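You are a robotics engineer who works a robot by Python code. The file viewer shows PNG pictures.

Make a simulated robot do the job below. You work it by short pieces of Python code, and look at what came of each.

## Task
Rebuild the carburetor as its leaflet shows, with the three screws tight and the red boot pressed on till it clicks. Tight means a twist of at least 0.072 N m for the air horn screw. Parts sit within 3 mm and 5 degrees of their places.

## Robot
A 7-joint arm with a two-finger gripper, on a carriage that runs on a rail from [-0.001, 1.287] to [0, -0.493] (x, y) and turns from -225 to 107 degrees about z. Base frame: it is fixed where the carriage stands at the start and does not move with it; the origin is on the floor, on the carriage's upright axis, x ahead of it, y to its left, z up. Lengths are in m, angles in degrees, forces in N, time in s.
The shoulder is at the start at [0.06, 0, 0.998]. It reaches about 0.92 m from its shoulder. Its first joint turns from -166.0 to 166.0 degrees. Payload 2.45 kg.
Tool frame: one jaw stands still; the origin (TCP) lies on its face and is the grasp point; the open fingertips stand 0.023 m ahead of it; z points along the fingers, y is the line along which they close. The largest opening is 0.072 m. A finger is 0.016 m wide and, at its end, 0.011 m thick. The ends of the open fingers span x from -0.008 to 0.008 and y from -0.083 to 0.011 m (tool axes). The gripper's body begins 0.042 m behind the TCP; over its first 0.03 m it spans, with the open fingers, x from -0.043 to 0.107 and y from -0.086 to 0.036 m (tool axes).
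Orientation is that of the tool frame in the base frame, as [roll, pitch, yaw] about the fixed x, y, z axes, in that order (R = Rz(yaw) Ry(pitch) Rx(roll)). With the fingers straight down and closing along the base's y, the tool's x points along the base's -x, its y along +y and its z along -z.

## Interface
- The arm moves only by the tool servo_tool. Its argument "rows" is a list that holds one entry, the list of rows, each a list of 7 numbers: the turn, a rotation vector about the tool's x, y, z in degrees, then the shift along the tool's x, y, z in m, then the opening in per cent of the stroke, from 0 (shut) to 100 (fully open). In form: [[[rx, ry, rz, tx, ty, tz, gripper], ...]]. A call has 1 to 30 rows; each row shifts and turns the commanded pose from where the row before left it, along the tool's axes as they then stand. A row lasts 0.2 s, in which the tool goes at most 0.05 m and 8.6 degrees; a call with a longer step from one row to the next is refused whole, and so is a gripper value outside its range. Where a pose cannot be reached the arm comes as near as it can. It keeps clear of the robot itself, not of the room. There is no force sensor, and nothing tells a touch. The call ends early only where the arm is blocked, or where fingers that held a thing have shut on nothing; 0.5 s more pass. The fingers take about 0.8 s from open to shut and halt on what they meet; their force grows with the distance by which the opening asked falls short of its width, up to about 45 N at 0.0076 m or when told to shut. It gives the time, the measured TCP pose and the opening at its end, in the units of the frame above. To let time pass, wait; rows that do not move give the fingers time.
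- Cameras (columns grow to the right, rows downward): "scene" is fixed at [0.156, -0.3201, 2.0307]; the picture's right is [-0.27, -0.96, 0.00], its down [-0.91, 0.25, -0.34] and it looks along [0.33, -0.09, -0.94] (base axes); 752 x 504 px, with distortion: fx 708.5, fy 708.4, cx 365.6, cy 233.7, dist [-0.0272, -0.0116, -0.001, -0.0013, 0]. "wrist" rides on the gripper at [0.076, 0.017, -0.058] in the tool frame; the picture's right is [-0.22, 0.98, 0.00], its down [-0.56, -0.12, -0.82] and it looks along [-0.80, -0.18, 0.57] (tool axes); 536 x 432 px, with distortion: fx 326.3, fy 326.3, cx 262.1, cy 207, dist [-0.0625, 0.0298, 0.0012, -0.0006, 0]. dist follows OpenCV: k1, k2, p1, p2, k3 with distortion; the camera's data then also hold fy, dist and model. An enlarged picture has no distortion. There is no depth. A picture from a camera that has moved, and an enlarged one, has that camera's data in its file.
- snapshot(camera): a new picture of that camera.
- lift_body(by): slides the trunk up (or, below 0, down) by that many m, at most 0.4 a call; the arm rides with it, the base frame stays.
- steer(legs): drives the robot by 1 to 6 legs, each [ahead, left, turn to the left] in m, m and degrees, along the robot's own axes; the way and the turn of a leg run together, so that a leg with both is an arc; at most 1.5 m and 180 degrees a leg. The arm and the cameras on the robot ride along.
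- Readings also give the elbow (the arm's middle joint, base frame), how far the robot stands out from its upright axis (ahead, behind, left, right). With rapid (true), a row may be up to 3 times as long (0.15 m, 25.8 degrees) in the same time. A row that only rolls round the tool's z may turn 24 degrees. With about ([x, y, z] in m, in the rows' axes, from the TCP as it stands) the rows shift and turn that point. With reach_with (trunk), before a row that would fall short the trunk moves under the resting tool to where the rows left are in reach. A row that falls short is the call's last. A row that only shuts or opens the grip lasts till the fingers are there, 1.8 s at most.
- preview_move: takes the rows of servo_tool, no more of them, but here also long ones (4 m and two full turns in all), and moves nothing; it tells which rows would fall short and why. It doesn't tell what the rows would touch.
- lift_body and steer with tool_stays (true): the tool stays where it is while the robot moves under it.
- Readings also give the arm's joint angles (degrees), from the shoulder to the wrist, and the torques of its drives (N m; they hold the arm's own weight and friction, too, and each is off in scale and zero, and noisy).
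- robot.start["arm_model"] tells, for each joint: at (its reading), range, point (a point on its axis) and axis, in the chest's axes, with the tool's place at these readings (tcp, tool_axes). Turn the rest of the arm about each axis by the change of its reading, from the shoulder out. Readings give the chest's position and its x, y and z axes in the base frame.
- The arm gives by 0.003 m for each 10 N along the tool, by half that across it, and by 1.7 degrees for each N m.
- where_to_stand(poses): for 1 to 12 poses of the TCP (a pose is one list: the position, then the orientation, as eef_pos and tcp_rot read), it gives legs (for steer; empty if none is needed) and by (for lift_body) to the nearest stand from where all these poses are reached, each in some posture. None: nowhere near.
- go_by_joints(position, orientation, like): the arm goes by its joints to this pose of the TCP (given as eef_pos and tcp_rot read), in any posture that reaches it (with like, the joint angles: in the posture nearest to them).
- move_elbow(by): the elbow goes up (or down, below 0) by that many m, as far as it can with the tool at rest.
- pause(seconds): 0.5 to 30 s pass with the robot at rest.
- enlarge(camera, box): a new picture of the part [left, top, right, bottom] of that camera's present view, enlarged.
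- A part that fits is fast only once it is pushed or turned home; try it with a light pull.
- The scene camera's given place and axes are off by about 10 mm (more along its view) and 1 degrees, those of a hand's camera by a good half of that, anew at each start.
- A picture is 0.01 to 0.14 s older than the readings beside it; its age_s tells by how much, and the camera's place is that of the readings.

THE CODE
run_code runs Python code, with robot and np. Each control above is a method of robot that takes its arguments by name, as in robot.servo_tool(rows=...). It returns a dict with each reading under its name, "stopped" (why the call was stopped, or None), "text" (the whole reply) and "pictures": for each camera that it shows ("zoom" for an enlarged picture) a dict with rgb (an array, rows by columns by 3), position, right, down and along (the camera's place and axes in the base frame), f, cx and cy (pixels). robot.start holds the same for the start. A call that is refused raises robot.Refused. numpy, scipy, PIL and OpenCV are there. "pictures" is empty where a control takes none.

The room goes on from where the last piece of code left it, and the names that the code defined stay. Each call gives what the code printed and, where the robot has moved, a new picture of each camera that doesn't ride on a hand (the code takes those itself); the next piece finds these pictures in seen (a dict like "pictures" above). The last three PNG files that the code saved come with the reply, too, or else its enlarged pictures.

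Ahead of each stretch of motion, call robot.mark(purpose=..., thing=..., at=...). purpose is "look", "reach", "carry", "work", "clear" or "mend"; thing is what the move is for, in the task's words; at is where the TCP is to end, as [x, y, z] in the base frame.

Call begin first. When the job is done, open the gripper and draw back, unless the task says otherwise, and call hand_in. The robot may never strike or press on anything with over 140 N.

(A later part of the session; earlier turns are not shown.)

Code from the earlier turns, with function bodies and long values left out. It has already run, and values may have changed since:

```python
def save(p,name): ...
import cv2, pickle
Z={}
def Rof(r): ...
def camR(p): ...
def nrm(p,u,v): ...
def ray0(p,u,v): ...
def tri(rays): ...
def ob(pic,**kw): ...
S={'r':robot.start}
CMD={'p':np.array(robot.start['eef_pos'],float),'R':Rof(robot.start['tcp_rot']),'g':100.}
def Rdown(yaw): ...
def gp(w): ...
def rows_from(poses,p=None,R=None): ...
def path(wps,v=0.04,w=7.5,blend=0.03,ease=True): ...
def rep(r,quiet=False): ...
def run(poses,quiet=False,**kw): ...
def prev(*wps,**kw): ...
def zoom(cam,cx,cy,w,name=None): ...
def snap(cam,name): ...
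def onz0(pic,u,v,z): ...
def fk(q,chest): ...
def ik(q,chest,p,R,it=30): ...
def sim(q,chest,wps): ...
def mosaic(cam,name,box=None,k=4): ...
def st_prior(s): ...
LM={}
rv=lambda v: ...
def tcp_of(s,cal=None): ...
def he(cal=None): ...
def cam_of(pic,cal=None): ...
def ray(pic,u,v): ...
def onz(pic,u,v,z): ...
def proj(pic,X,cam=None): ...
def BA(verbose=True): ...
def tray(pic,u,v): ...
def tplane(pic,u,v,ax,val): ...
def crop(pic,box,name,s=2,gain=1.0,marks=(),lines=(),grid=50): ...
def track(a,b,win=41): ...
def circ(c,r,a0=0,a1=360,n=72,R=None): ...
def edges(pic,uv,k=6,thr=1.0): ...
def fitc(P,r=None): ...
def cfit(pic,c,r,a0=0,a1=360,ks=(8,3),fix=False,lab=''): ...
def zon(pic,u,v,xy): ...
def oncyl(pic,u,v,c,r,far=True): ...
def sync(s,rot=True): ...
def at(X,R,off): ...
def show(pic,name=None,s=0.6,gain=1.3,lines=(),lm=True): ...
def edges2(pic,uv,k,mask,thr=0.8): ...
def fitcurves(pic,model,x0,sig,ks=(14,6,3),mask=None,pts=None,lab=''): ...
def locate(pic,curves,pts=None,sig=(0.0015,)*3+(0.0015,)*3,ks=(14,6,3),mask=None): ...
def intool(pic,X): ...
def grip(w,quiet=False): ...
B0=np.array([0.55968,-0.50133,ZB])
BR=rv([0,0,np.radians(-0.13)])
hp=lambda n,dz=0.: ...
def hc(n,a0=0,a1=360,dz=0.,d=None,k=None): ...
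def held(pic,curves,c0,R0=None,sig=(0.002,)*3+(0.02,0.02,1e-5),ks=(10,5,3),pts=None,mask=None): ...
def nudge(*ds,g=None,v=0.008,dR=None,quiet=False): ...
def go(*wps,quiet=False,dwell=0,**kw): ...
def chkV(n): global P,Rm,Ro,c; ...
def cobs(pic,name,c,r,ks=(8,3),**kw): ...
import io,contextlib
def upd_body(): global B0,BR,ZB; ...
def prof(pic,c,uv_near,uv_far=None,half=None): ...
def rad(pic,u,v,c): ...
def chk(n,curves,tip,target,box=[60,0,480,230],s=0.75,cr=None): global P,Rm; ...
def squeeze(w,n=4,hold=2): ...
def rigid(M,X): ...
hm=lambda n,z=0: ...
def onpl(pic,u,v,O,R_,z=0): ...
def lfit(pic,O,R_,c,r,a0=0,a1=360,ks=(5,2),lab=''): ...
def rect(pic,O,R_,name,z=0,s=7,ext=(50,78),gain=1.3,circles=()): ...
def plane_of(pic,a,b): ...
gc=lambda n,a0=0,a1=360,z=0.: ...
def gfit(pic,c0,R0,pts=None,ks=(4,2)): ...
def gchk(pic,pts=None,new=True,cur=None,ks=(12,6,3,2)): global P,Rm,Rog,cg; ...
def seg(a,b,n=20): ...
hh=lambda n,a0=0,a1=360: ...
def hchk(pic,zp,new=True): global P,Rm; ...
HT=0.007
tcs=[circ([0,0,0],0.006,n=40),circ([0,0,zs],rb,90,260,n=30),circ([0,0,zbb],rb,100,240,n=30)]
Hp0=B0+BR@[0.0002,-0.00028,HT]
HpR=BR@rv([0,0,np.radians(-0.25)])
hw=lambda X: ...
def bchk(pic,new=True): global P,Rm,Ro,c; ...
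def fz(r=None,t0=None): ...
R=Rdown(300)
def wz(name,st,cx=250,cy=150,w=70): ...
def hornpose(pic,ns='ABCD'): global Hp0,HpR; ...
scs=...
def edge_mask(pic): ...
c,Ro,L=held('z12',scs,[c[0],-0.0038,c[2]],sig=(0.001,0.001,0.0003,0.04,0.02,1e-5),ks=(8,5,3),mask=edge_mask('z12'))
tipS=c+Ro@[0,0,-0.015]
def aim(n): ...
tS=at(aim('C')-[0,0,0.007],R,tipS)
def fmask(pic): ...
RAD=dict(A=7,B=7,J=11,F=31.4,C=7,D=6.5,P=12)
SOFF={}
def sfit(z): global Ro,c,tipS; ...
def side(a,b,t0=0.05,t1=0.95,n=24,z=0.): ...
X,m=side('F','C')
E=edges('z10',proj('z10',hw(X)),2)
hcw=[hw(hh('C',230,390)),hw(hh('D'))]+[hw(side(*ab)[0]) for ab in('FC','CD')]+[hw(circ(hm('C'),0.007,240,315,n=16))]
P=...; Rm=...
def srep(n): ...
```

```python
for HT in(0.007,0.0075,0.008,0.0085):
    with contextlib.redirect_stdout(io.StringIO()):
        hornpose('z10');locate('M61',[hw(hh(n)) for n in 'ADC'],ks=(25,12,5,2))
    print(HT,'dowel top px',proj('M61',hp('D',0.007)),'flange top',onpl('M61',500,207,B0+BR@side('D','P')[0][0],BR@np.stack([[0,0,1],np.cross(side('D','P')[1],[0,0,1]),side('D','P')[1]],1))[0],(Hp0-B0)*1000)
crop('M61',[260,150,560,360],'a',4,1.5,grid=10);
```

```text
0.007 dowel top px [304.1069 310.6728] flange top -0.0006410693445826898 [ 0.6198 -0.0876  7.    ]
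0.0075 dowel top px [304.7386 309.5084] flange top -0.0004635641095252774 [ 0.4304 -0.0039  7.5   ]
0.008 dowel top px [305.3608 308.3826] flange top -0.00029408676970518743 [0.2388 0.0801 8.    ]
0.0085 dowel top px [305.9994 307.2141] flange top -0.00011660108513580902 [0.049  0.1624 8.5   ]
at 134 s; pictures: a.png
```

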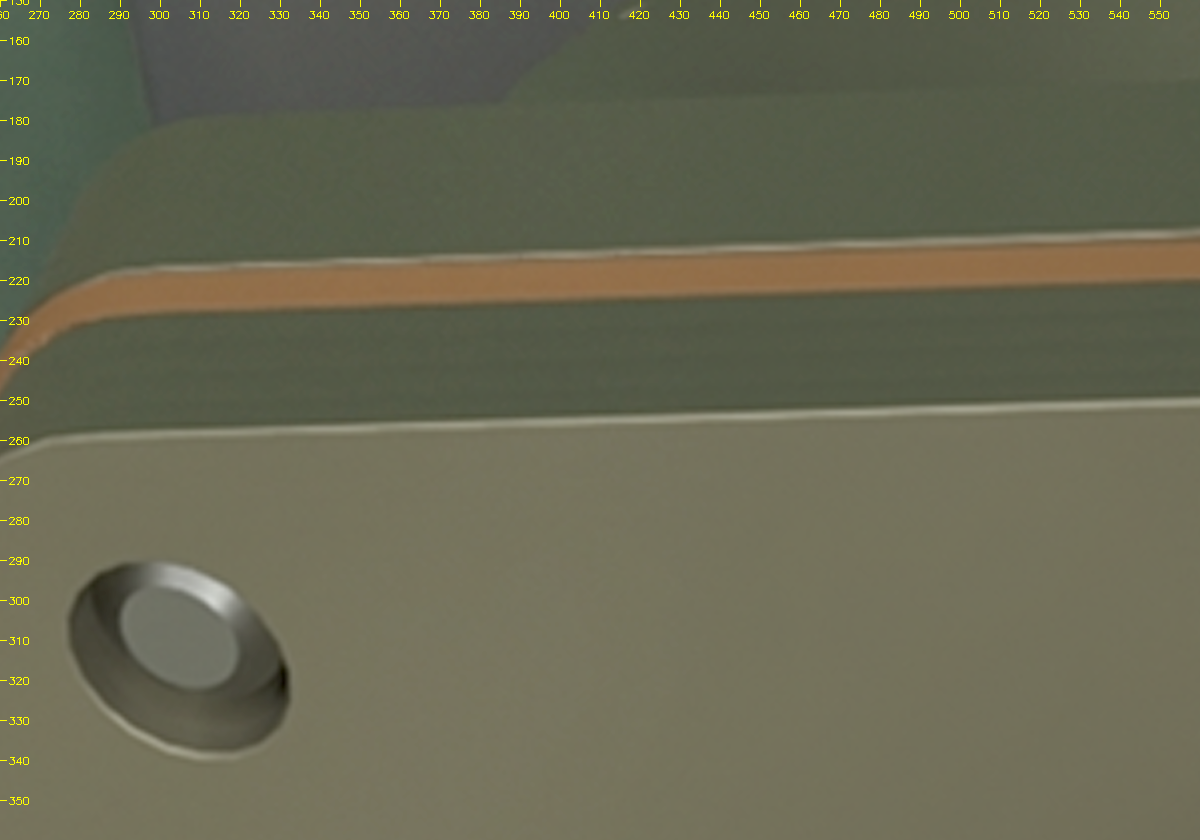

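```python
HT=0.0076;hornpose('z10')
def feats(n):
    if n=='C': return [hw(hh('C',250,350)),hw(hh('D'))]+[hw(side(*ab)[0]) for ab in('FC','CD')]+[hw(circ(hm('C'),0.007,240,315,n=16))]
hcw=feats('C')
P,Rm=locate('M65',hcw,{'lab2':(980,295),'lab1':(1046,314),'boltNR':(1126,78),tuple(hw(hm('C'))):(774,560),tuple(hw(hm('D'))):(984,738)},ks=(4,2));e=srep('C')
NP=[65]
def schk(n,cur=None,box=[150,60,380,220],ks=(14,7,3,2)):
    global P,Rm
    NP[0]+=1;pic='M%d'%NP[0];z='y%d'%NP[0]
    mosaic('wrist',pic,box);wz(z,pic,245,148,80)
    cur=cur or hcw
    P,Rm=locate(pic,cur,ks=ks,sig=(0.001,0.001,0.0006)+(0.001,)*3);sfit(z);e=srep(n)
    show(pic,s=1,lm=False,lines=[proj(pic,c_) for c_ in cur]);return e
nudge([-e[0],-e[1]*0.8,1.2-e[2]],v=0.001)
e=schk('C')
```

```text
horn A z10 [-23.4   60.02   0.  ] D 5.68 n 72 res 0.005
horn B z10 [24.58 59.95  0.  ] D 5.66 n 72 res 0.012
horn C z10 [  0.18 -63.95   0.  ] D 5.65 n 72 res 0.006
horn D z10 [-28.76 -45.88   0.  ] D 5.69 n 72 res 0.005
[0.3918 0.0116 7.6   ] [ 0.      0.     -0.1841] 7.882877669429326e-05
locate fit [(24, 0.29), (20, 0.25), (16, 0.88), (17, 0.02), (16, 0.32)] sd [0.06 0.16 0.18 0.97 0.92 1.21]
  TCP [ 557.77 -566.78 1014.4 ] [179.86   0.05 -59.99] vs reading [-0.49 -0.16 -0.34] [ 0.03  0.02 -0.03] vs cmd [ 1.08 -0.9  -0.72]
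tip - horn hole [ 1.02 -1.    3.69] tip - body hole [ 1.21 -0.98 11.29] axis [-0.0052  0.0048  1.    ]
t 134.9 pos [0.5567, -0.5642, 1.0136] rot [179.8, 0.0, -59.8] open 0.0082 | err mm [1.1 0.9 1. ] deg [-0.1   0.17  0.2 ] stopped None
   q [45.3, 34.5, 35.2, 90.3, -42.1, 73.3, -145.3] tau [1.31, -21.56, 3.64, -7.4, 0.38, -0.22, 0.03] chest [-0.0003, -0.358, 0.9986]
locate fit [(24, 0.2), (16, 0.58), (11, 0.39), (17, 0.01), (15, 0.28)] sd [0.07 0.2  0.24 0.98 0.97 0.92]
  TCP [ 556.07 -565.09 1013.1 ] [179.97   0.05 -59.94] vs reading [-0.16 -0.21 -1.09] [-0.01 -0.01 -0.  ] vs cmd [ 0.49 -0.    0.48]
held fit [(23, 0.25), (23, 0.25), (18, 0.25), (24, 0.22)] sd [0.15 0.06 0.14 3.2  2.87 0.01]
  in tool [ 0.8  -3.44 17.26] tilt [ 0.02 -0.04 -0.  ]
tip - horn hole [-0.64  0.76  2.36] tip - body hole [-0.45  0.77  9.96] axis [-0.007   0.0031  1.    ]
at 135 s; pictures: scene, y66.png, M66s.png
```

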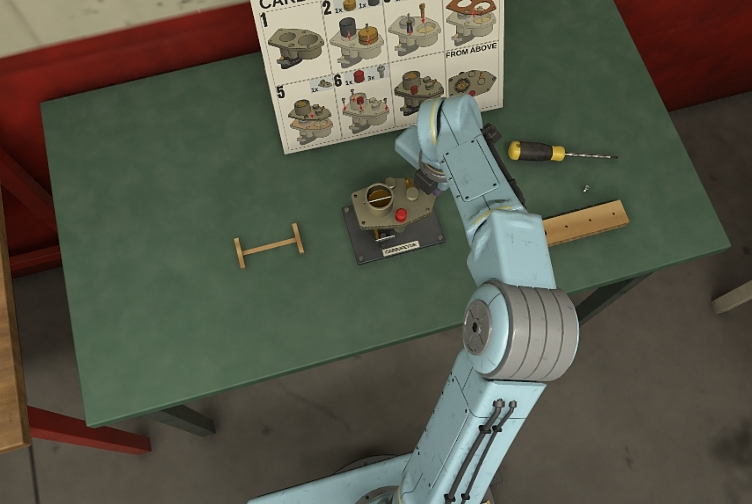

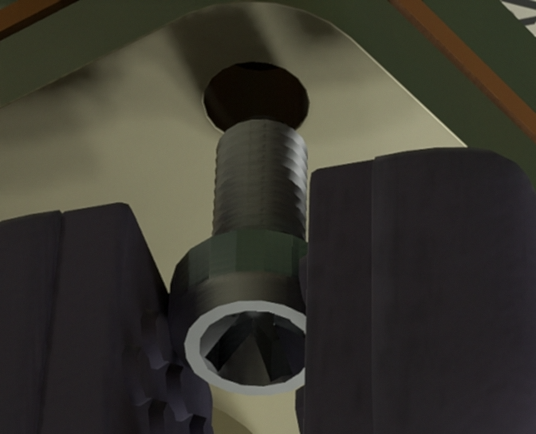

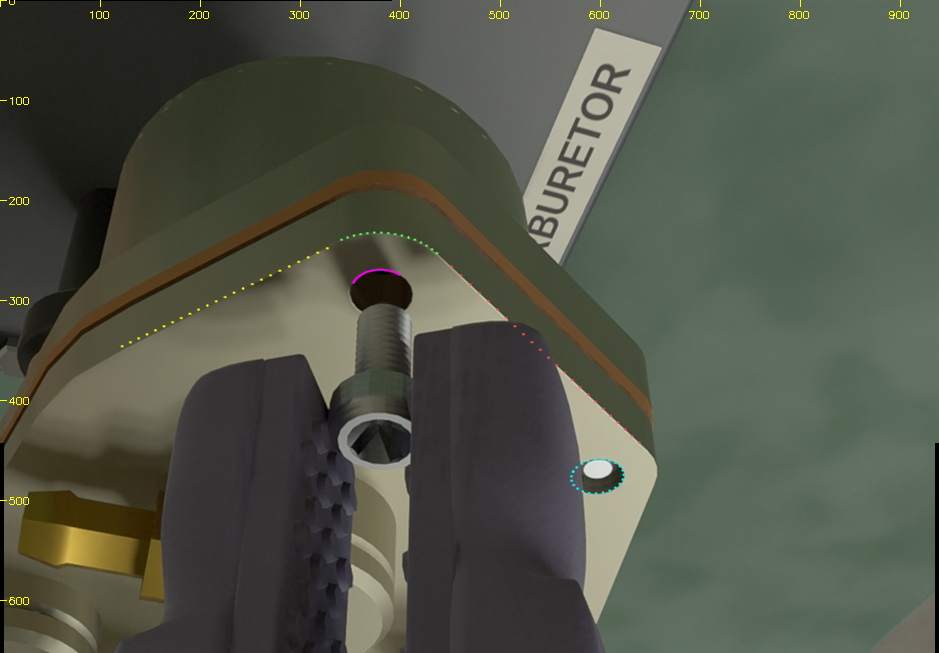

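```python
nudge([0.2,-0.45,-1.9],v=0.001)
e=schk('C')
```

```text
t 135.8 pos [0.5561, -0.5649, 1.0123] rot [179.8, 0.0, -59.8] open 0.0082 | err mm [0.3 0.6 1.6] deg [-0.1   0.17  0.2 ] stopped None
   q [45.3, 34.6, 35.2, 90.4, -42.1, 73.0, -145.1] tau [0.85, -20.92, 3.34, -6.69, 0.39, -0.18, -0.04] chest [-0.0004, -0.358, 0.9986]
locate fit [(24, 0.45), (16, 0.27), (15, 1.01), (14, 0.02), (13, 0.52)] sd [0.08 0.18 0.22 0.99 0.97 0.93]
  TCP [ 556.09 -565.   1011.33] [179.89   0.01 -59.9 ] vs reading [ 0.56 -0.27 -0.46] [-0.01 -0.   -0.01] vs cmd [0.31 0.54 0.61]
held fit [(23, 0.24), (23, 0.26), (18, 0.37), (24, 0.19)] sd [0.15 0.06 0.14 3.15 2.87 0.01]
  in tool [ 0.79 -3.45 17.27] tilt [0.04 0.04 0.  ]
tip - horn hole [-0.64  0.82  0.57] tip - body hole [-0.45  0.83  8.17] axis [-0.007   0.0046  1.    ]
at 136 s; pictures: scene, y67.png, M67s.png
```

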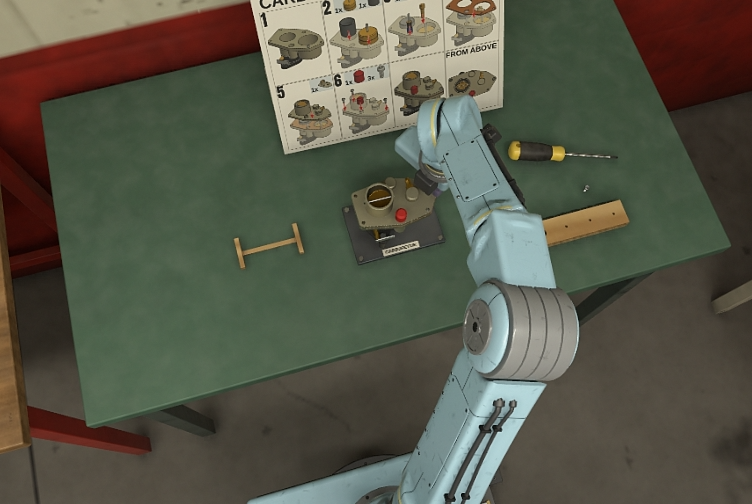

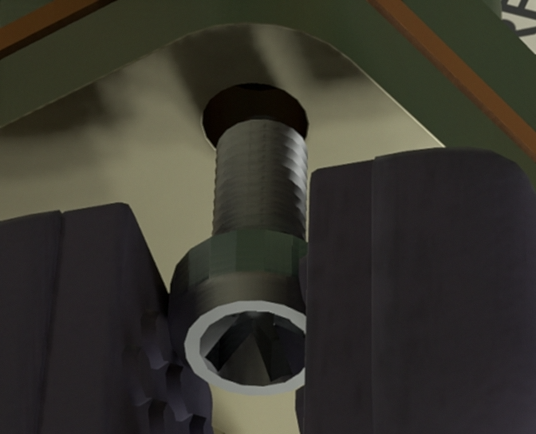

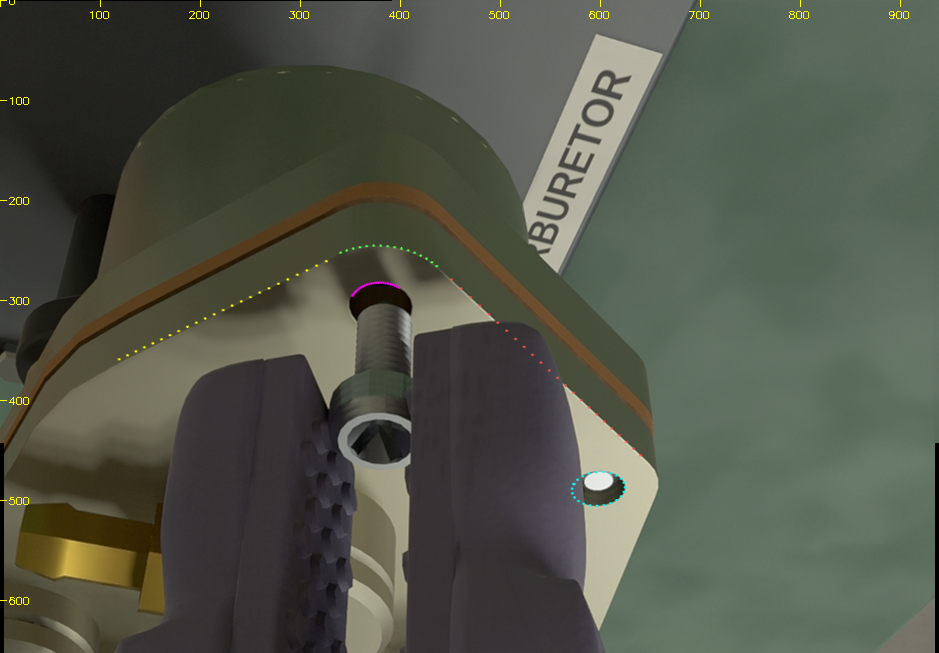

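```python
nudge([0.45,-0.6,-0.2],[0,0,-3.2],v=0.001)
e=schk('C')
```

```text
t 137.1 pos [0.5572, -0.566, 1.0086] rot [179.8, 0.0, -59.8] open 0.0082 | err mm [1.  0.1 1.3] deg [-0.1   0.17  0.2 ] stopped None
   q [45.3, 34.9, 35.1, 90.7, -42.1, 72.4, -144.8] tau [1.24, -21.26, 3.85, -7.26, 0.29, -0.11, 0.09] chest [0.0001, -0.3588, 0.9984]
locate fit [(24, 0.87), (16, 0.36), (15, 0.67), (11, 0.19), (16, 0.67)] sd [0.08 0.19 0.22 0.99 0.98 0.96]
  TCP [ 556.41 -565.69 1007.6 ] [179.93   0.03 -59.95] vs reading [-0.01  0.17 -0.76] [-0.   -0.   -0.01] vs cmd [0.19 0.45 0.28]
held fit [(23, 0.25), (22, 0.26), (18, 0.52), (6, 1.88)] sd [0.16 0.06 0.16 5.75 5.09 0.01]
  in tool [ 0.84 -3.43 17.23] tilt [-0.05  0.18  0.  ]
tip - horn hole [-0.27  0.05 -3.11] tip - body hole [-0.09  0.06  4.49] axis [-0.0083  0.0072  0.9999]
at 137 s; pictures: scene, y68.png, M68s.png
```

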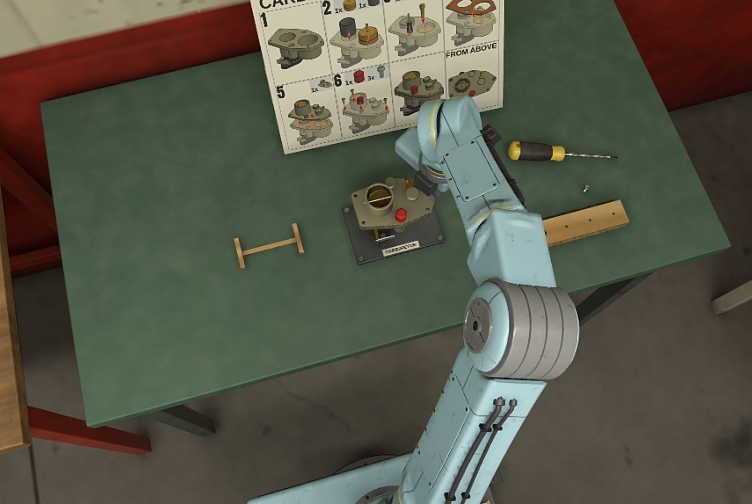

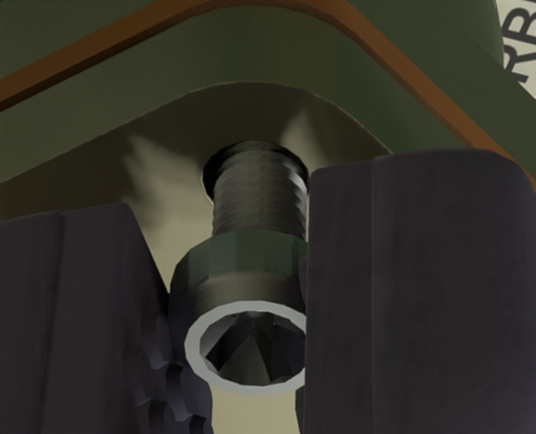

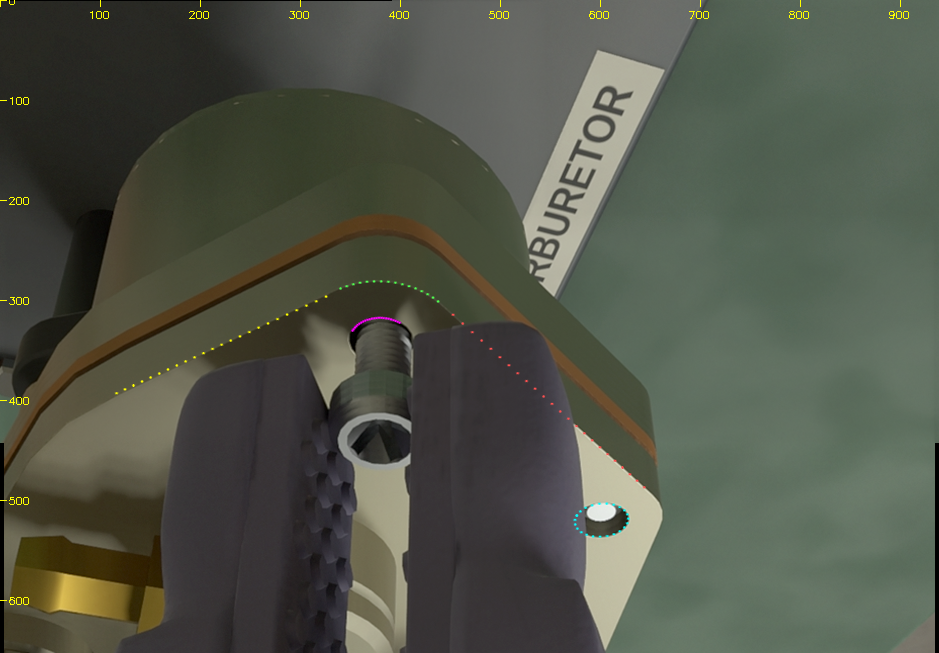

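```python
scs_all=scs;scs=scs_all[:3]
tau0=np.array([1.1,-21.4,3.6,-7.25,0.33,-0.16,0.02])
nudge([0,0,-5.5],v=0.0015)
e=schk('C');print(fz())
```

```text
t 138.5 pos [0.5578, -0.5661, 1.0045] rot [179.9, -0.1, -59.8] open 0.0082 | err mm [1.6 0.  2.7] deg [-0.14  0.04  0.2 ] stopped None
   q [45.3, 35.2, 35.0, 90.9, -42.1, 71.7, -144.4] tau [0.9, -18.22, 2.51, -5.63, 0.31, -0.24, 0.11] chest [-0.0001, -0.3587, 0.9985]
locate fit [(22, 0.37), (14, 0.25), (4, 1.69), (10, 0.01), (9, 0.06)] sd [0.08 0.19 0.21 0.99 0.97 0.95]
  TCP [ 556.92 -566.58 1003.89] [-179.96   -0.09  -59.95] vs reading [-0.04 -0.3  -0.56] [-0.   -0.   -0.01] vs cmd [ 0.69 -0.44  2.07]
held fit [(11, 1.15), (17, 0.35), (7, 0.65)] sd [0.19 0.08 0.18 8.78 7.37 0.01]
  in tool [ 0.74 -3.67 17.2 ] tilt [-0.06 -0.06  0.  ]
tip - horn hole [ 0.46 -0.66 -6.79] tip - body hole [ 0.65 -0.65  0.81] axis [-0.0096  0.0077  0.9999]
6.338375469662073
at 139 s; pictures: scene, y69.png, M69s.png
```

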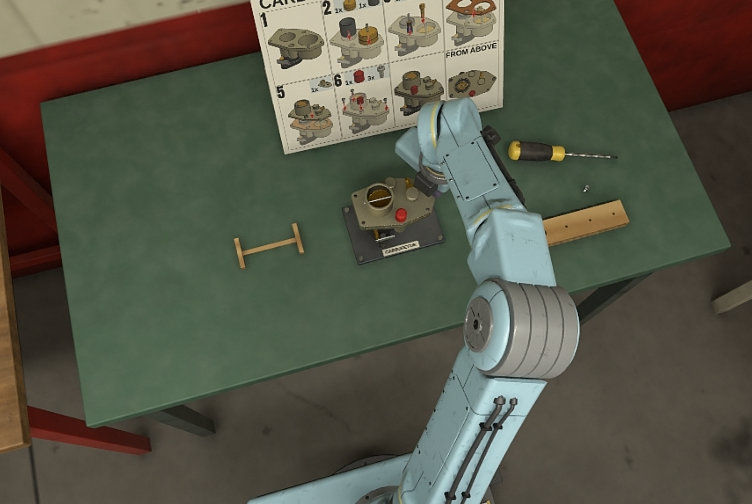

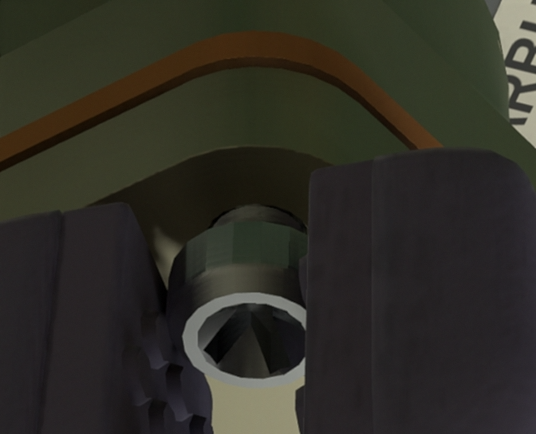

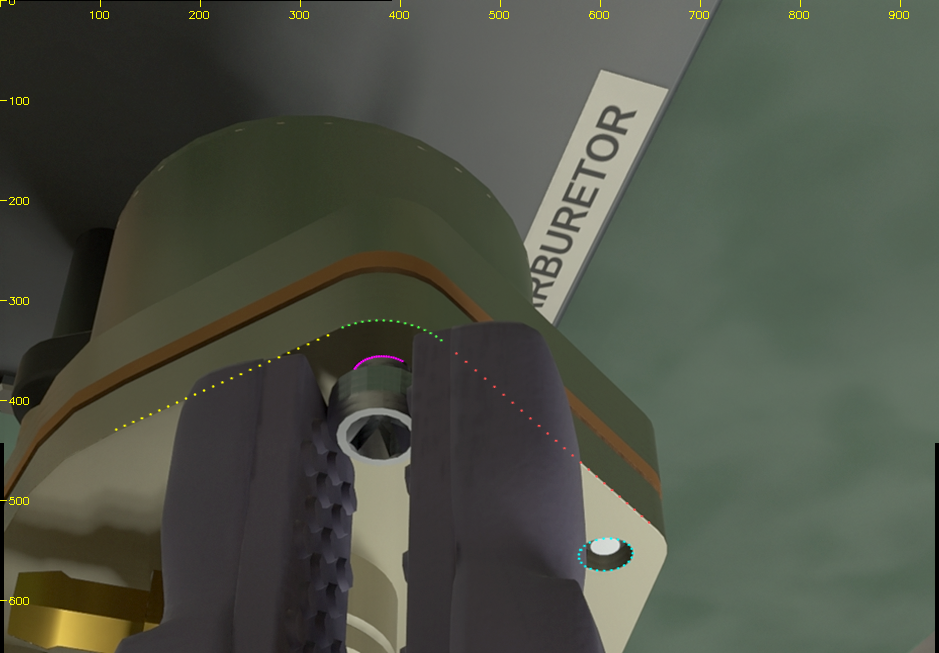

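```python
wz('y69b','M69',245,160,50)
pp=proj('y69b',np.array([tplane('y69',250,340,2,0.0172)]),he())[0]
c1,R1,L=held('y69b',scs,[0.0013,-0.0034,0.0172],sig=(0.001,0.001,0.0005,0.05,0.1,1e-5),ks=(6,4,3),pts=[([0,0,0],pp)],mask=edge_mask('y69b'))
print('head - hole',(P+Rm@c1-hp('C'))*1000,'axis',Rm@R1@[0,0,1])
show('y69b',s=1.6,gain=1.6,lm=False,lines=L)
```

```text
held fit [(23, 0.4), (25, 0.4), (18, 0.82)] sd [0.25 0.09 0.25 9.72 5.65 0.01]
  in tool [ 1.18 -3.49 17.46] tilt [-0.54  0.52 -0.  ]
head - hole [ 0.5649 -1.0039 15.5569] axis [0.0023 0.0136 0.9999]
at 139 s; pictures: y69b.png, y69bs.png
```

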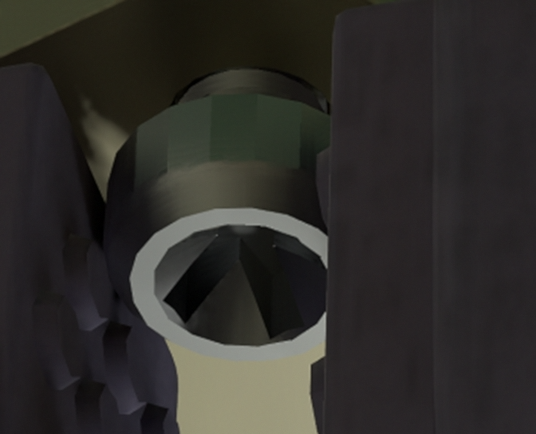

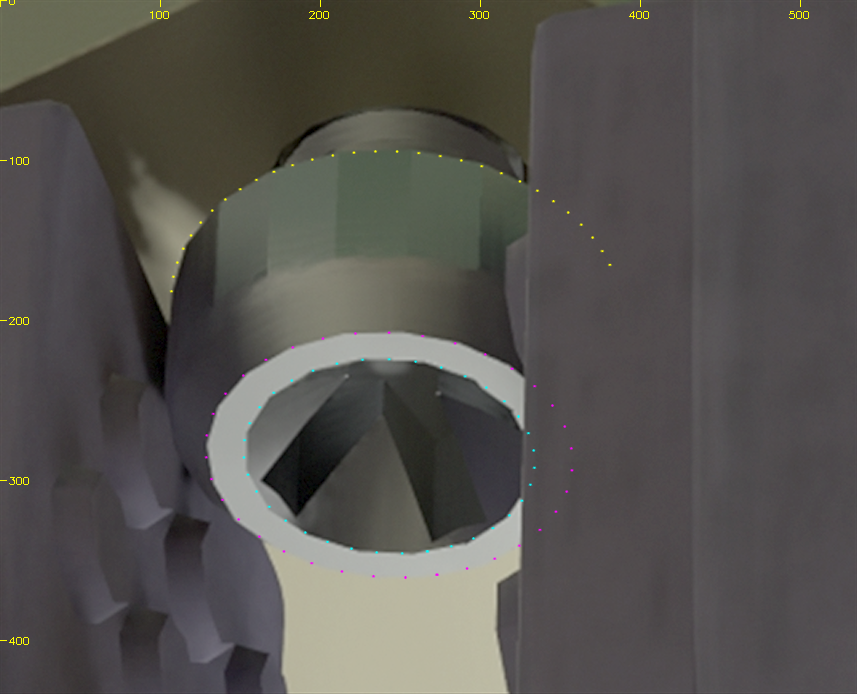

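```python
def corner(pic,uv,w=7):
    g=cv2.cvtColor(Z[pic]['rgb'],cv2.COLOR_RGB2GRAY).astype(np.float32)
    return tuple(cv2.cornerSubPix(g,np.float32([[uv]]),(w,w),(-1,-1),(3,40,0.01))[0,0])
for pic,l2,l1 in(('M66',(595,28),(662,47)),('M67',(596,34),(663,53)),('M68',(598,50),(664,70)),('M69',(601,66),(668,85))):
    h={'lab2':corner(pic,l2),'lab1':corner(pic,l1)}
    print(pic,[np.round(proj(pic,LM[k])-h[k],1) for k in h])
    for n in 'CD': h[tuple(hw(hm(n)))]=proj(pic,hw(hm(n)))
    P,Rm=locate(pic,hcw,h,ks=(4,2),sig=(0.002,)*3+(0.0007,)*3)
print('head - hole',(P+Rm@c1-hp('C'))*1000)
zoom('scene',400,200,100,'z14')
for n in 'ABD': lfit('z14',B0+[0,0,HT],BR,hm(n),0.00283,ks=(5,2),lab='horn '+n)
```

```text
M66 [array([0.6, 1.7]), array([0.2, 1.3])]
locate fit [(24, 0.14), (17, 0.24), (9, 0.41), (17, 0.01), (15, 0.28)] sd [0.06 0.16 0.19 0.63 0.63 0.66]
  TCP [ 556.01 -564.89 1012.84] [179.96   0.08 -59.93] vs reading [-0.23 -0.   -1.35] [ 0.01  0.01 -0.  ] vs cmd [0.43 0.2  0.22]
M67 [array([-0.3,  2.1]), array([-0.6,  1.7])]
locate fit [(24, 0.25), (16, 0.2), (12, 1.5), (14, 0.06), (11, 0.72)] sd [0.07 0.17 0.19 0.63 0.63 0.66]
  TCP [ 556.01 -564.81 1011.11] [179.89   0.04 -59.89] vs reading [ 0.48 -0.08 -0.69] [ 0.02  0.01 -0.01] vs cmd [0.23 0.73 0.38]
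M68 [array([0.7, 2.8]), array([0.1, 2.4])]
locate fit [(23, 0.58), (15, 0.14), (13, 0.44), (11, 0.12), (16, 1.21)] sd [0.06 0.16 0.18 0.63 0.63 0.67]
  TCP [ 556.31 -565.4  1007.29] [179.92   0.07 -59.94] vs reading [-0.12  0.45 -1.07] [ 0.02  0.02 -0.01] vs cmd [ 0.08  0.74 -0.03]
M69 [array([1.7, 3.7]), array([1. , 3.5])]
locate fit [(22, 0.49), (14, 0.07), (2, 1.25), (10, 0.01), (9, 0.25)] sd [0.07 0.18 0.19 0.63 0.62 0.68]
  TCP [ 556.83 -566.33 1003.6 ] [-179.98   -0.04  -59.95] vs reading [-0.13 -0.05 -0.84] [ 0.03  0.04 -0.  ] vs cmd [ 0.6  -0.19  1.78]
head - hole [ 0.4602 -0.7409 15.2702]
horn A z14 [-23.44  60.09   0.  ] D 5.68 n 72 res 0.008
horn B z14 [24.53 59.95  0.  ] D 5.67 n 72 res 0.008
horn D z14 [-28.9  -45.79   0.  ] D 5.72 n 72 res 0.010
at 139 s; pictures: z14.png
```

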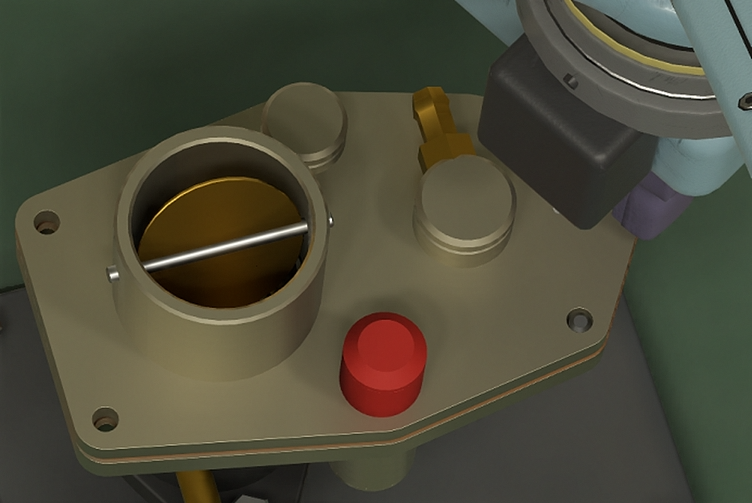

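```python
def roll(ang,about,step=15,dz=0.,g=None,quiet=False):
    n=max(1,int(np.ceil(abs(ang)/step)))
    w=np.ones(n+1);w[0]=0.5;w[-1]=0.5;w/=w.sum();g=CMD['g'] if g is None else g
    rows=[[0,0,float(ang*k),0,0,float(dz*k),float(g)] for k in w]
    for i in range(0,len(rows),30):
        r=robot.servo_tool(rows=[rows[i:i+30]],about=[float(a) for a in about])
        a=sum(x[2] for x in rows[i:i+30]);d=sum(x[5] for x in rows[i:i+30])
        X=CMD['p']+CMD['R']@(np.array(about)+[0,0,d]);CMD['R']=CMD['R']@rv([0,0,np.radians(a)]);CMD['p']=X-CMD['R']@np.array(about);CMD['g']=g
        rep(r,quiet)
        if r['stopped']: print(r['text']);raise RuntimeError('stopped')
    return r
c,Ro=c1,Rdown(180).T
robot.mark(purpose='work',thing='air horn screw',at=CMD['p'].tolist())
roll(120,[0.001,-0.0035,0.0],step=12)
hcw=[hw(hh('C',130,220)),hw(hh('D')),hw(hh('A'))]+[hw(side(*ab)[0]) for ab in('DP','CD')]+[hw(hm('P',20.3))+tcs[0]]
e=schk('C',box=[150,20,536,220],ks=(20,10,4,2));print(fz())
```

```text
t 141.1 pos [0.5612, -0.56, 1.0038] rot [179.8, 0.1, 179.9] open 0.0082 | err mm [0.4 1.8 2. ] deg [ 0.2 -0.1 -0.1] stopped None
   q [27.9, 31.7, 8.9, 90.4, -24.0, 68.4, -36.3] tau [1.59, -20.8, -0.28, -7.99, 0.0, -0.52, 0.08] chest [-0.0002, -0.3585, 0.9983]
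locate fit [(22, 0.73), (24, 0.61), 0, (11, 1.0), (24, 0.26), (37, 0.25)] sd [0.04 0.02 0.05 0.81 0.89 0.71]
  TCP [ 560.78 -561.44 1003.47] [179.85   0.12 179.85] vs reading [-0.3  -0.5  -0.23] [-0.01 -0.01  0.02] vs cmd [0.02 0.32 1.65]
held fit [(23, 0.25), (21, 0.27), (20, 0.48)] sd [0.17 0.07 0.17 7.62 5.96 0.01]
  in tool [ 1.2  -3.41 17.4 ] tilt [0.06 0.49 0.  ]
tip - horn hole [-0.67  0.08 -7.42] tip - body hole [-0.49  0.09  0.18] axis [ 0.0065 -0.0016  1.    ]
0.08315278052298714
at 141 s; pictures: scene, y70.png, M70s.png
```

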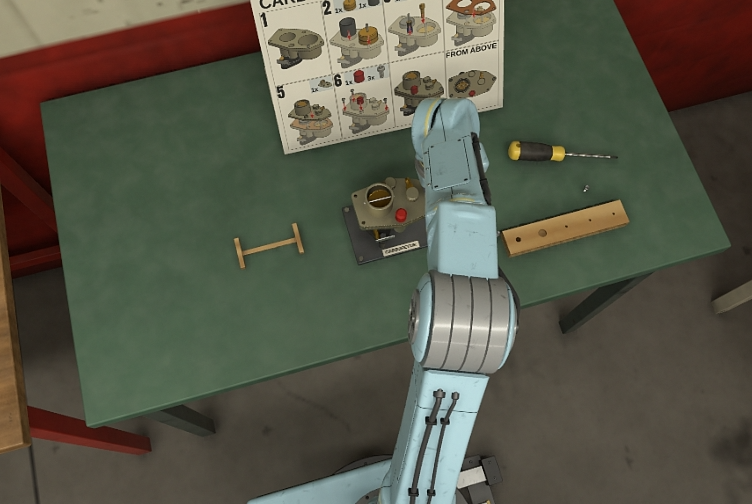

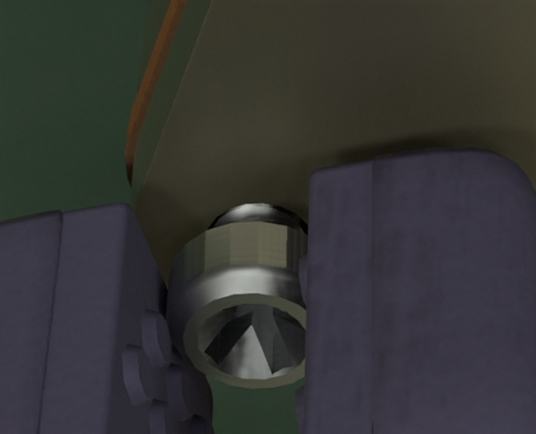

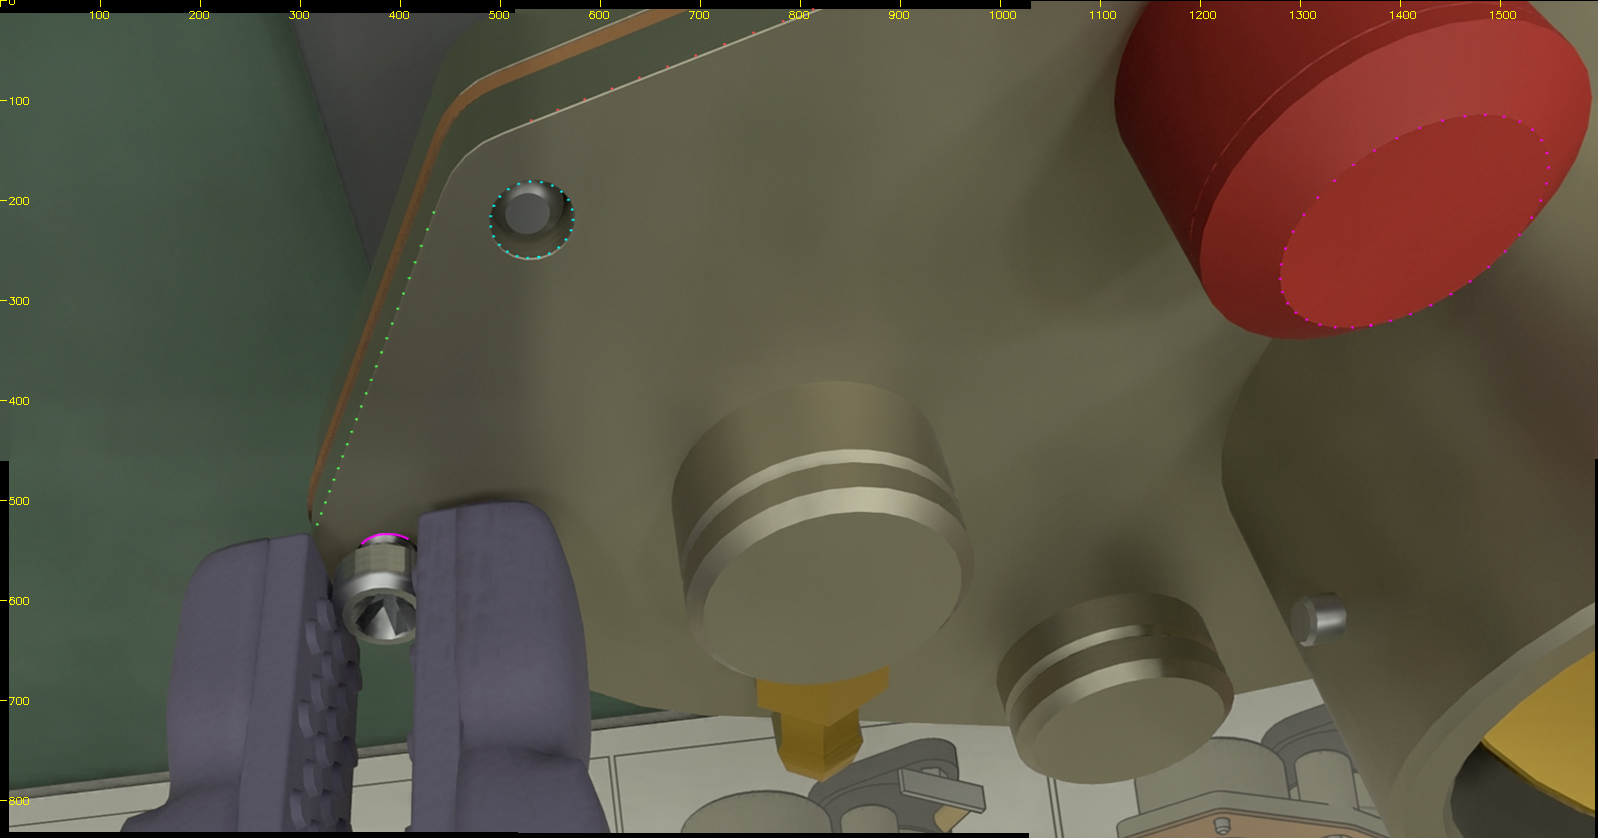

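```python
print([l for l in S['r']['text'].split('\n') if 'allow' in l])
roll(180,[0.0009,-0.0035,0.0],step=15)
NP[0]+=1;pic='M%d'%NP[0];mosaic('wrist',pic,[0,20,400,260]);wz('y71',pic,245,148,80)
hcw=[hw(hh('C',-50,30)),hw(hh('D'))]+[hw(side(*ab)[0]) for ab in('JF','FC','CD')]+[hw(circ(hm('C'),0.007,270,315,n=16))]
P,Rm=locate(pic,hcw,ks=(20,10,4,2),sig=(0.001,0.001,0.0006)+(0.001,)*3);sfit('y71');srep('C')
show(pic,s=0.8,lm=False,lines=[proj(pic,c_) for c_ in hcw])
```

```text
["joints allow a turn about the tool's z of: [320.0, -160.0]"]
t 144.0 pos [0.56, -0.5691, 1.0035] rot [-180.0, -0.1, -0.2] open 0.0077 | err mm [ 1.  -0.3  1.7] deg [-0.  -0.1 -0.2] stopped None
   q [-1.5, 36.4, -37.7, 90.1, 4.1, 72.8, 117.4] tau [0.56, -20.22, -3.98, -5.07, 0.19, 0.09, 0.09] chest [0.0001, -0.3587, 0.9983]
locate fit [(15, 0.35), 0, (17, 0.97), (23, 0.85), (7, 0.18), 0] sd [0.28 0.09 0.3  0.98 0.99 0.93]
  TCP [ 559.83 -568.87 1003.29] [-179.97   -0.09   -0.25] vs reading [ 0.05  0.3  -0.26] [ 0.  0. -0.] vs cmd [ 0.87 -0.12  1.47]
held fit [(23, 0.24), (22, 0.25), (19, 0.74)] sd [0.17 0.07 0.17 7.84 5.8  0.01]
  in tool [ 1.24 -3.41 17.36] tilt [-0.09  0.07 -0.  ]
tip - horn hole [ 1.1  -0.6  -7.55] tip - body hole [ 1.29 -0.59  0.05] axis [-0.0114  0.0001  0.9999]
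at 144 s; pictures: scene, y71.png, M71s.png
```

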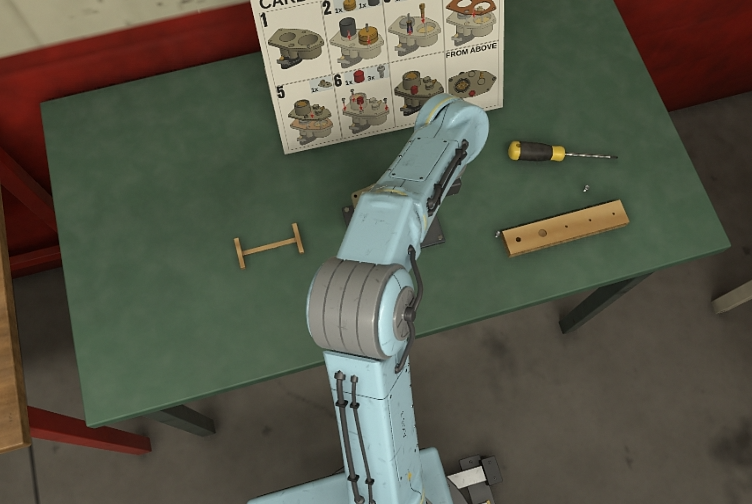

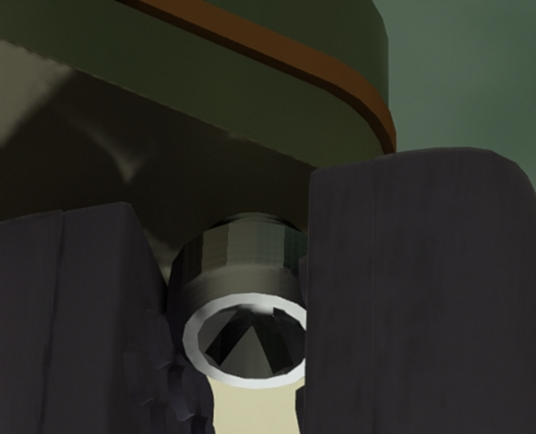

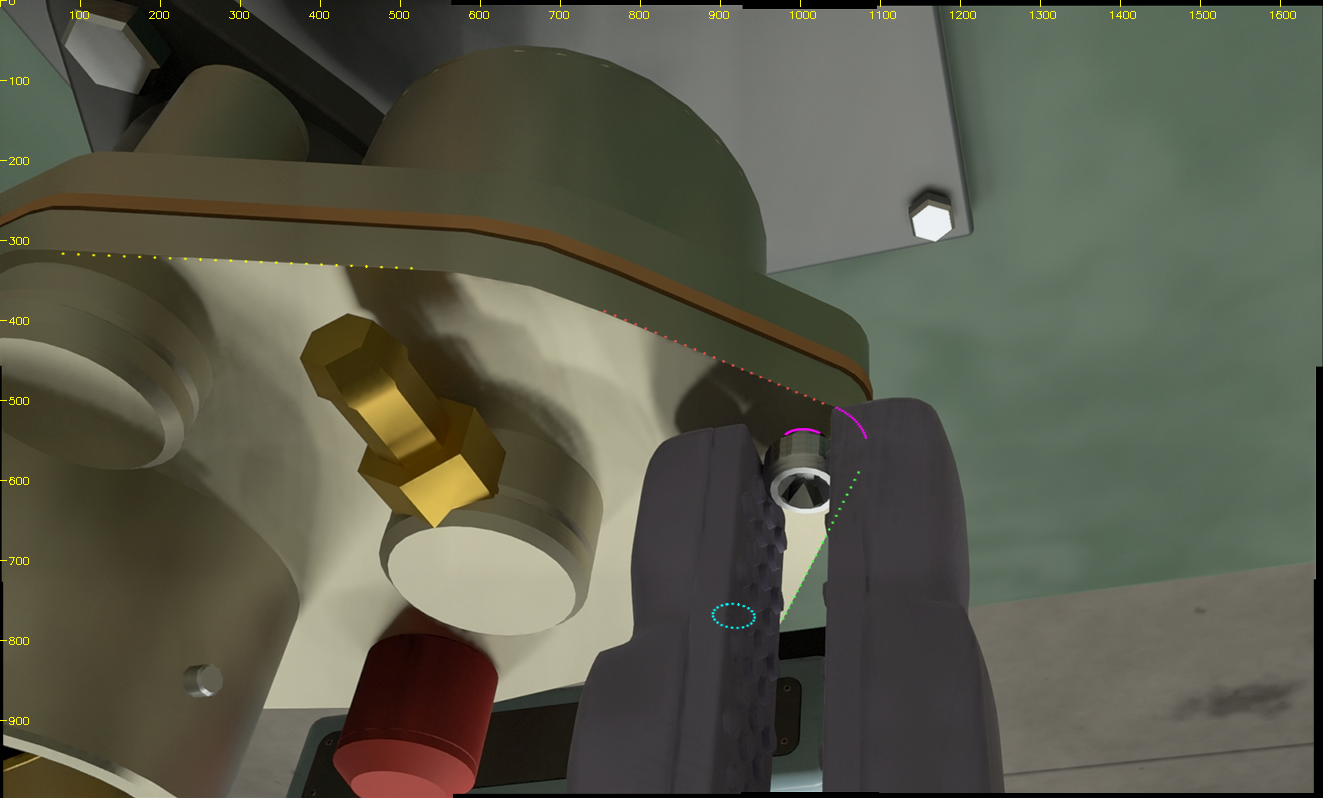

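```python
t_before=np.array(S['r']['joint torques'])
nudge([0,0,2.6],v=0.002)
NP[0]+=1;pic='M%d'%NP[0];mosaic('wrist',pic,[0,20,400,260]);wz('y72',pic,245,148,80)
P,Rm=locate(pic,hcw,ks=(20,10,4,2),sig=(0.001,0.001,0.0006)+(0.001,)*3);sfit('y72');srep('C');print(fz(t0=t_before))
```

```text
t 144.6 pos [0.56, -0.5691, 1.0036] rot [180.0, -0.1, 0.1] open 0.0077 | err mm [ 1.  -0.3 -0.8] deg [ 0.  -0.1  0.1] stopped None
   q [-1.5, 36.4, -37.6, 90.1, 4.0, 72.9, 117.1] tau [1.21, -22.98, -3.98, -7.01, 0.39, -0.09, 0.0] chest [0.0002, -0.3588, 0.9982]
locate fit [(10, 1.07), 0, (20, 0.74), (20, 0.79), (7, 0.14), 0] sd [0.26 0.09 0.29 0.98 0.99 0.94]
  TCP [ 560.   -568.9  1003.12] [-179.89   -0.01    0.1 ] vs reading [ 0.7   0.3  -0.59] [ 0.02 -0.01  0.03] vs cmd [ 1.04 -0.14 -1.31]
held fit [(23, 0.24), (23, 0.24), (18, 0.51)] sd [0.17 0.06 0.17 7.82 5.77 0.01]
  in tool [ 1.29 -3.43 17.32] tilt [-0.04 -0.   -0.  ]
tip - horn hole [ 1.26 -0.56 -7.68] tip - body hole [ 1.45 -0.55 -0.08] axis [-0.01   -0.0007  0.9999]
-5.645115940144707
at 145 s; pictures: scene, y72.png
```

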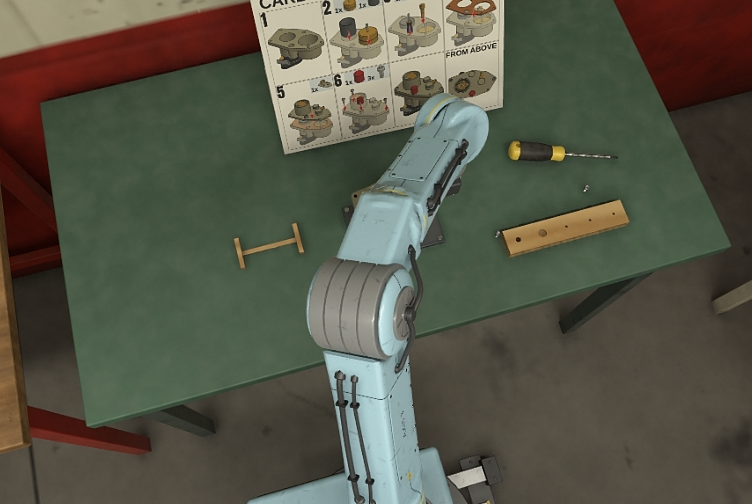

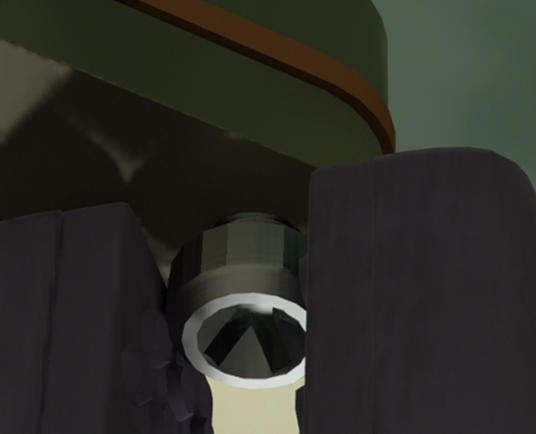

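```python
def release(w=0.015,dz=0.,up=0.045,sh=0.0015,thing='air horn screw'):
    robot.mark(purpose='clear',thing=thing,at=(CMD['p']+[0,0,up]).tolist())
    p=CMD['p']+[0,0,dz];R_=CMD['R'];s=R_@[0,sh,0];g=gp(w)
    run([(p,R_,g),(p,R_,g),(p,R_,g),(p+s*0.5+[0,0,0.0005],R_,g),(p+s+[0,0,0.002],R_,g),(p+s+[0,0,0.008],R_,g),(p+s+[0,0,up*0.5],R_,g),(p+s+[0,0,up*0.85],R_,g),(p+s+[0,0,up],R_,g)])
release(dz=-0.0011)
CMD['p']+=np.array([0.5,0,0])/1000
s3=LM['screw3'].copy();R=Rdown(70);gS=at(s3,R,[0,-0.0062,0.0185])
robot.mark(purpose='reach',thing='air horn screw',at=gS.tolist())
go(([0.545,-0.72,1.04],Rdown(40),gp(0.02)),(gS+[0,0,0.07],R,None),(gS+[0,0,0.014],R,None),blend=0.05,w=8.3,dwell=1)
mosaic('wrist','M73');show('M73');wz('y73','M73',240,135,60);zoom('scene',410,200,100,'z15');NP[0]=73
```

```text
t 146.7 pos [0.5596, -0.5693, 1.0478] rot [180.0, -0.2, 0.1] open 0.0146 | err mm [ 0.6  1.  -0.5] deg [ 0.  -0.2  0.1] stopped None
   q [-1.7, 33.8, -38.8, 86.0, -0.8, 80.4, 116.1] tau [1.0, -19.98, -3.3, -7.56, 0.31, -0.01, 0.05] chest [0.0, -0.3587, 0.9983]
t 149.7 pos [0.5376, -0.8613, 0.9079] rot [-179.9, -0.2, 69.9] open 0.0209 | err mm [-0.2 -0.5 -0.7] deg [ 0.22  0.03 -0.1 ] stopped None
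   q [40.5, 62.2, -16.5, 47.4, -9.6, 85.8, 31.9] tau [1.15, -30.2, -2.21, -7.69, 0.21, 0.01, 0.09] chest [0.0001, -0.3588, 0.9983]
at 150 s; pictures: scene, M73s.png, y73.png, z15.png
```

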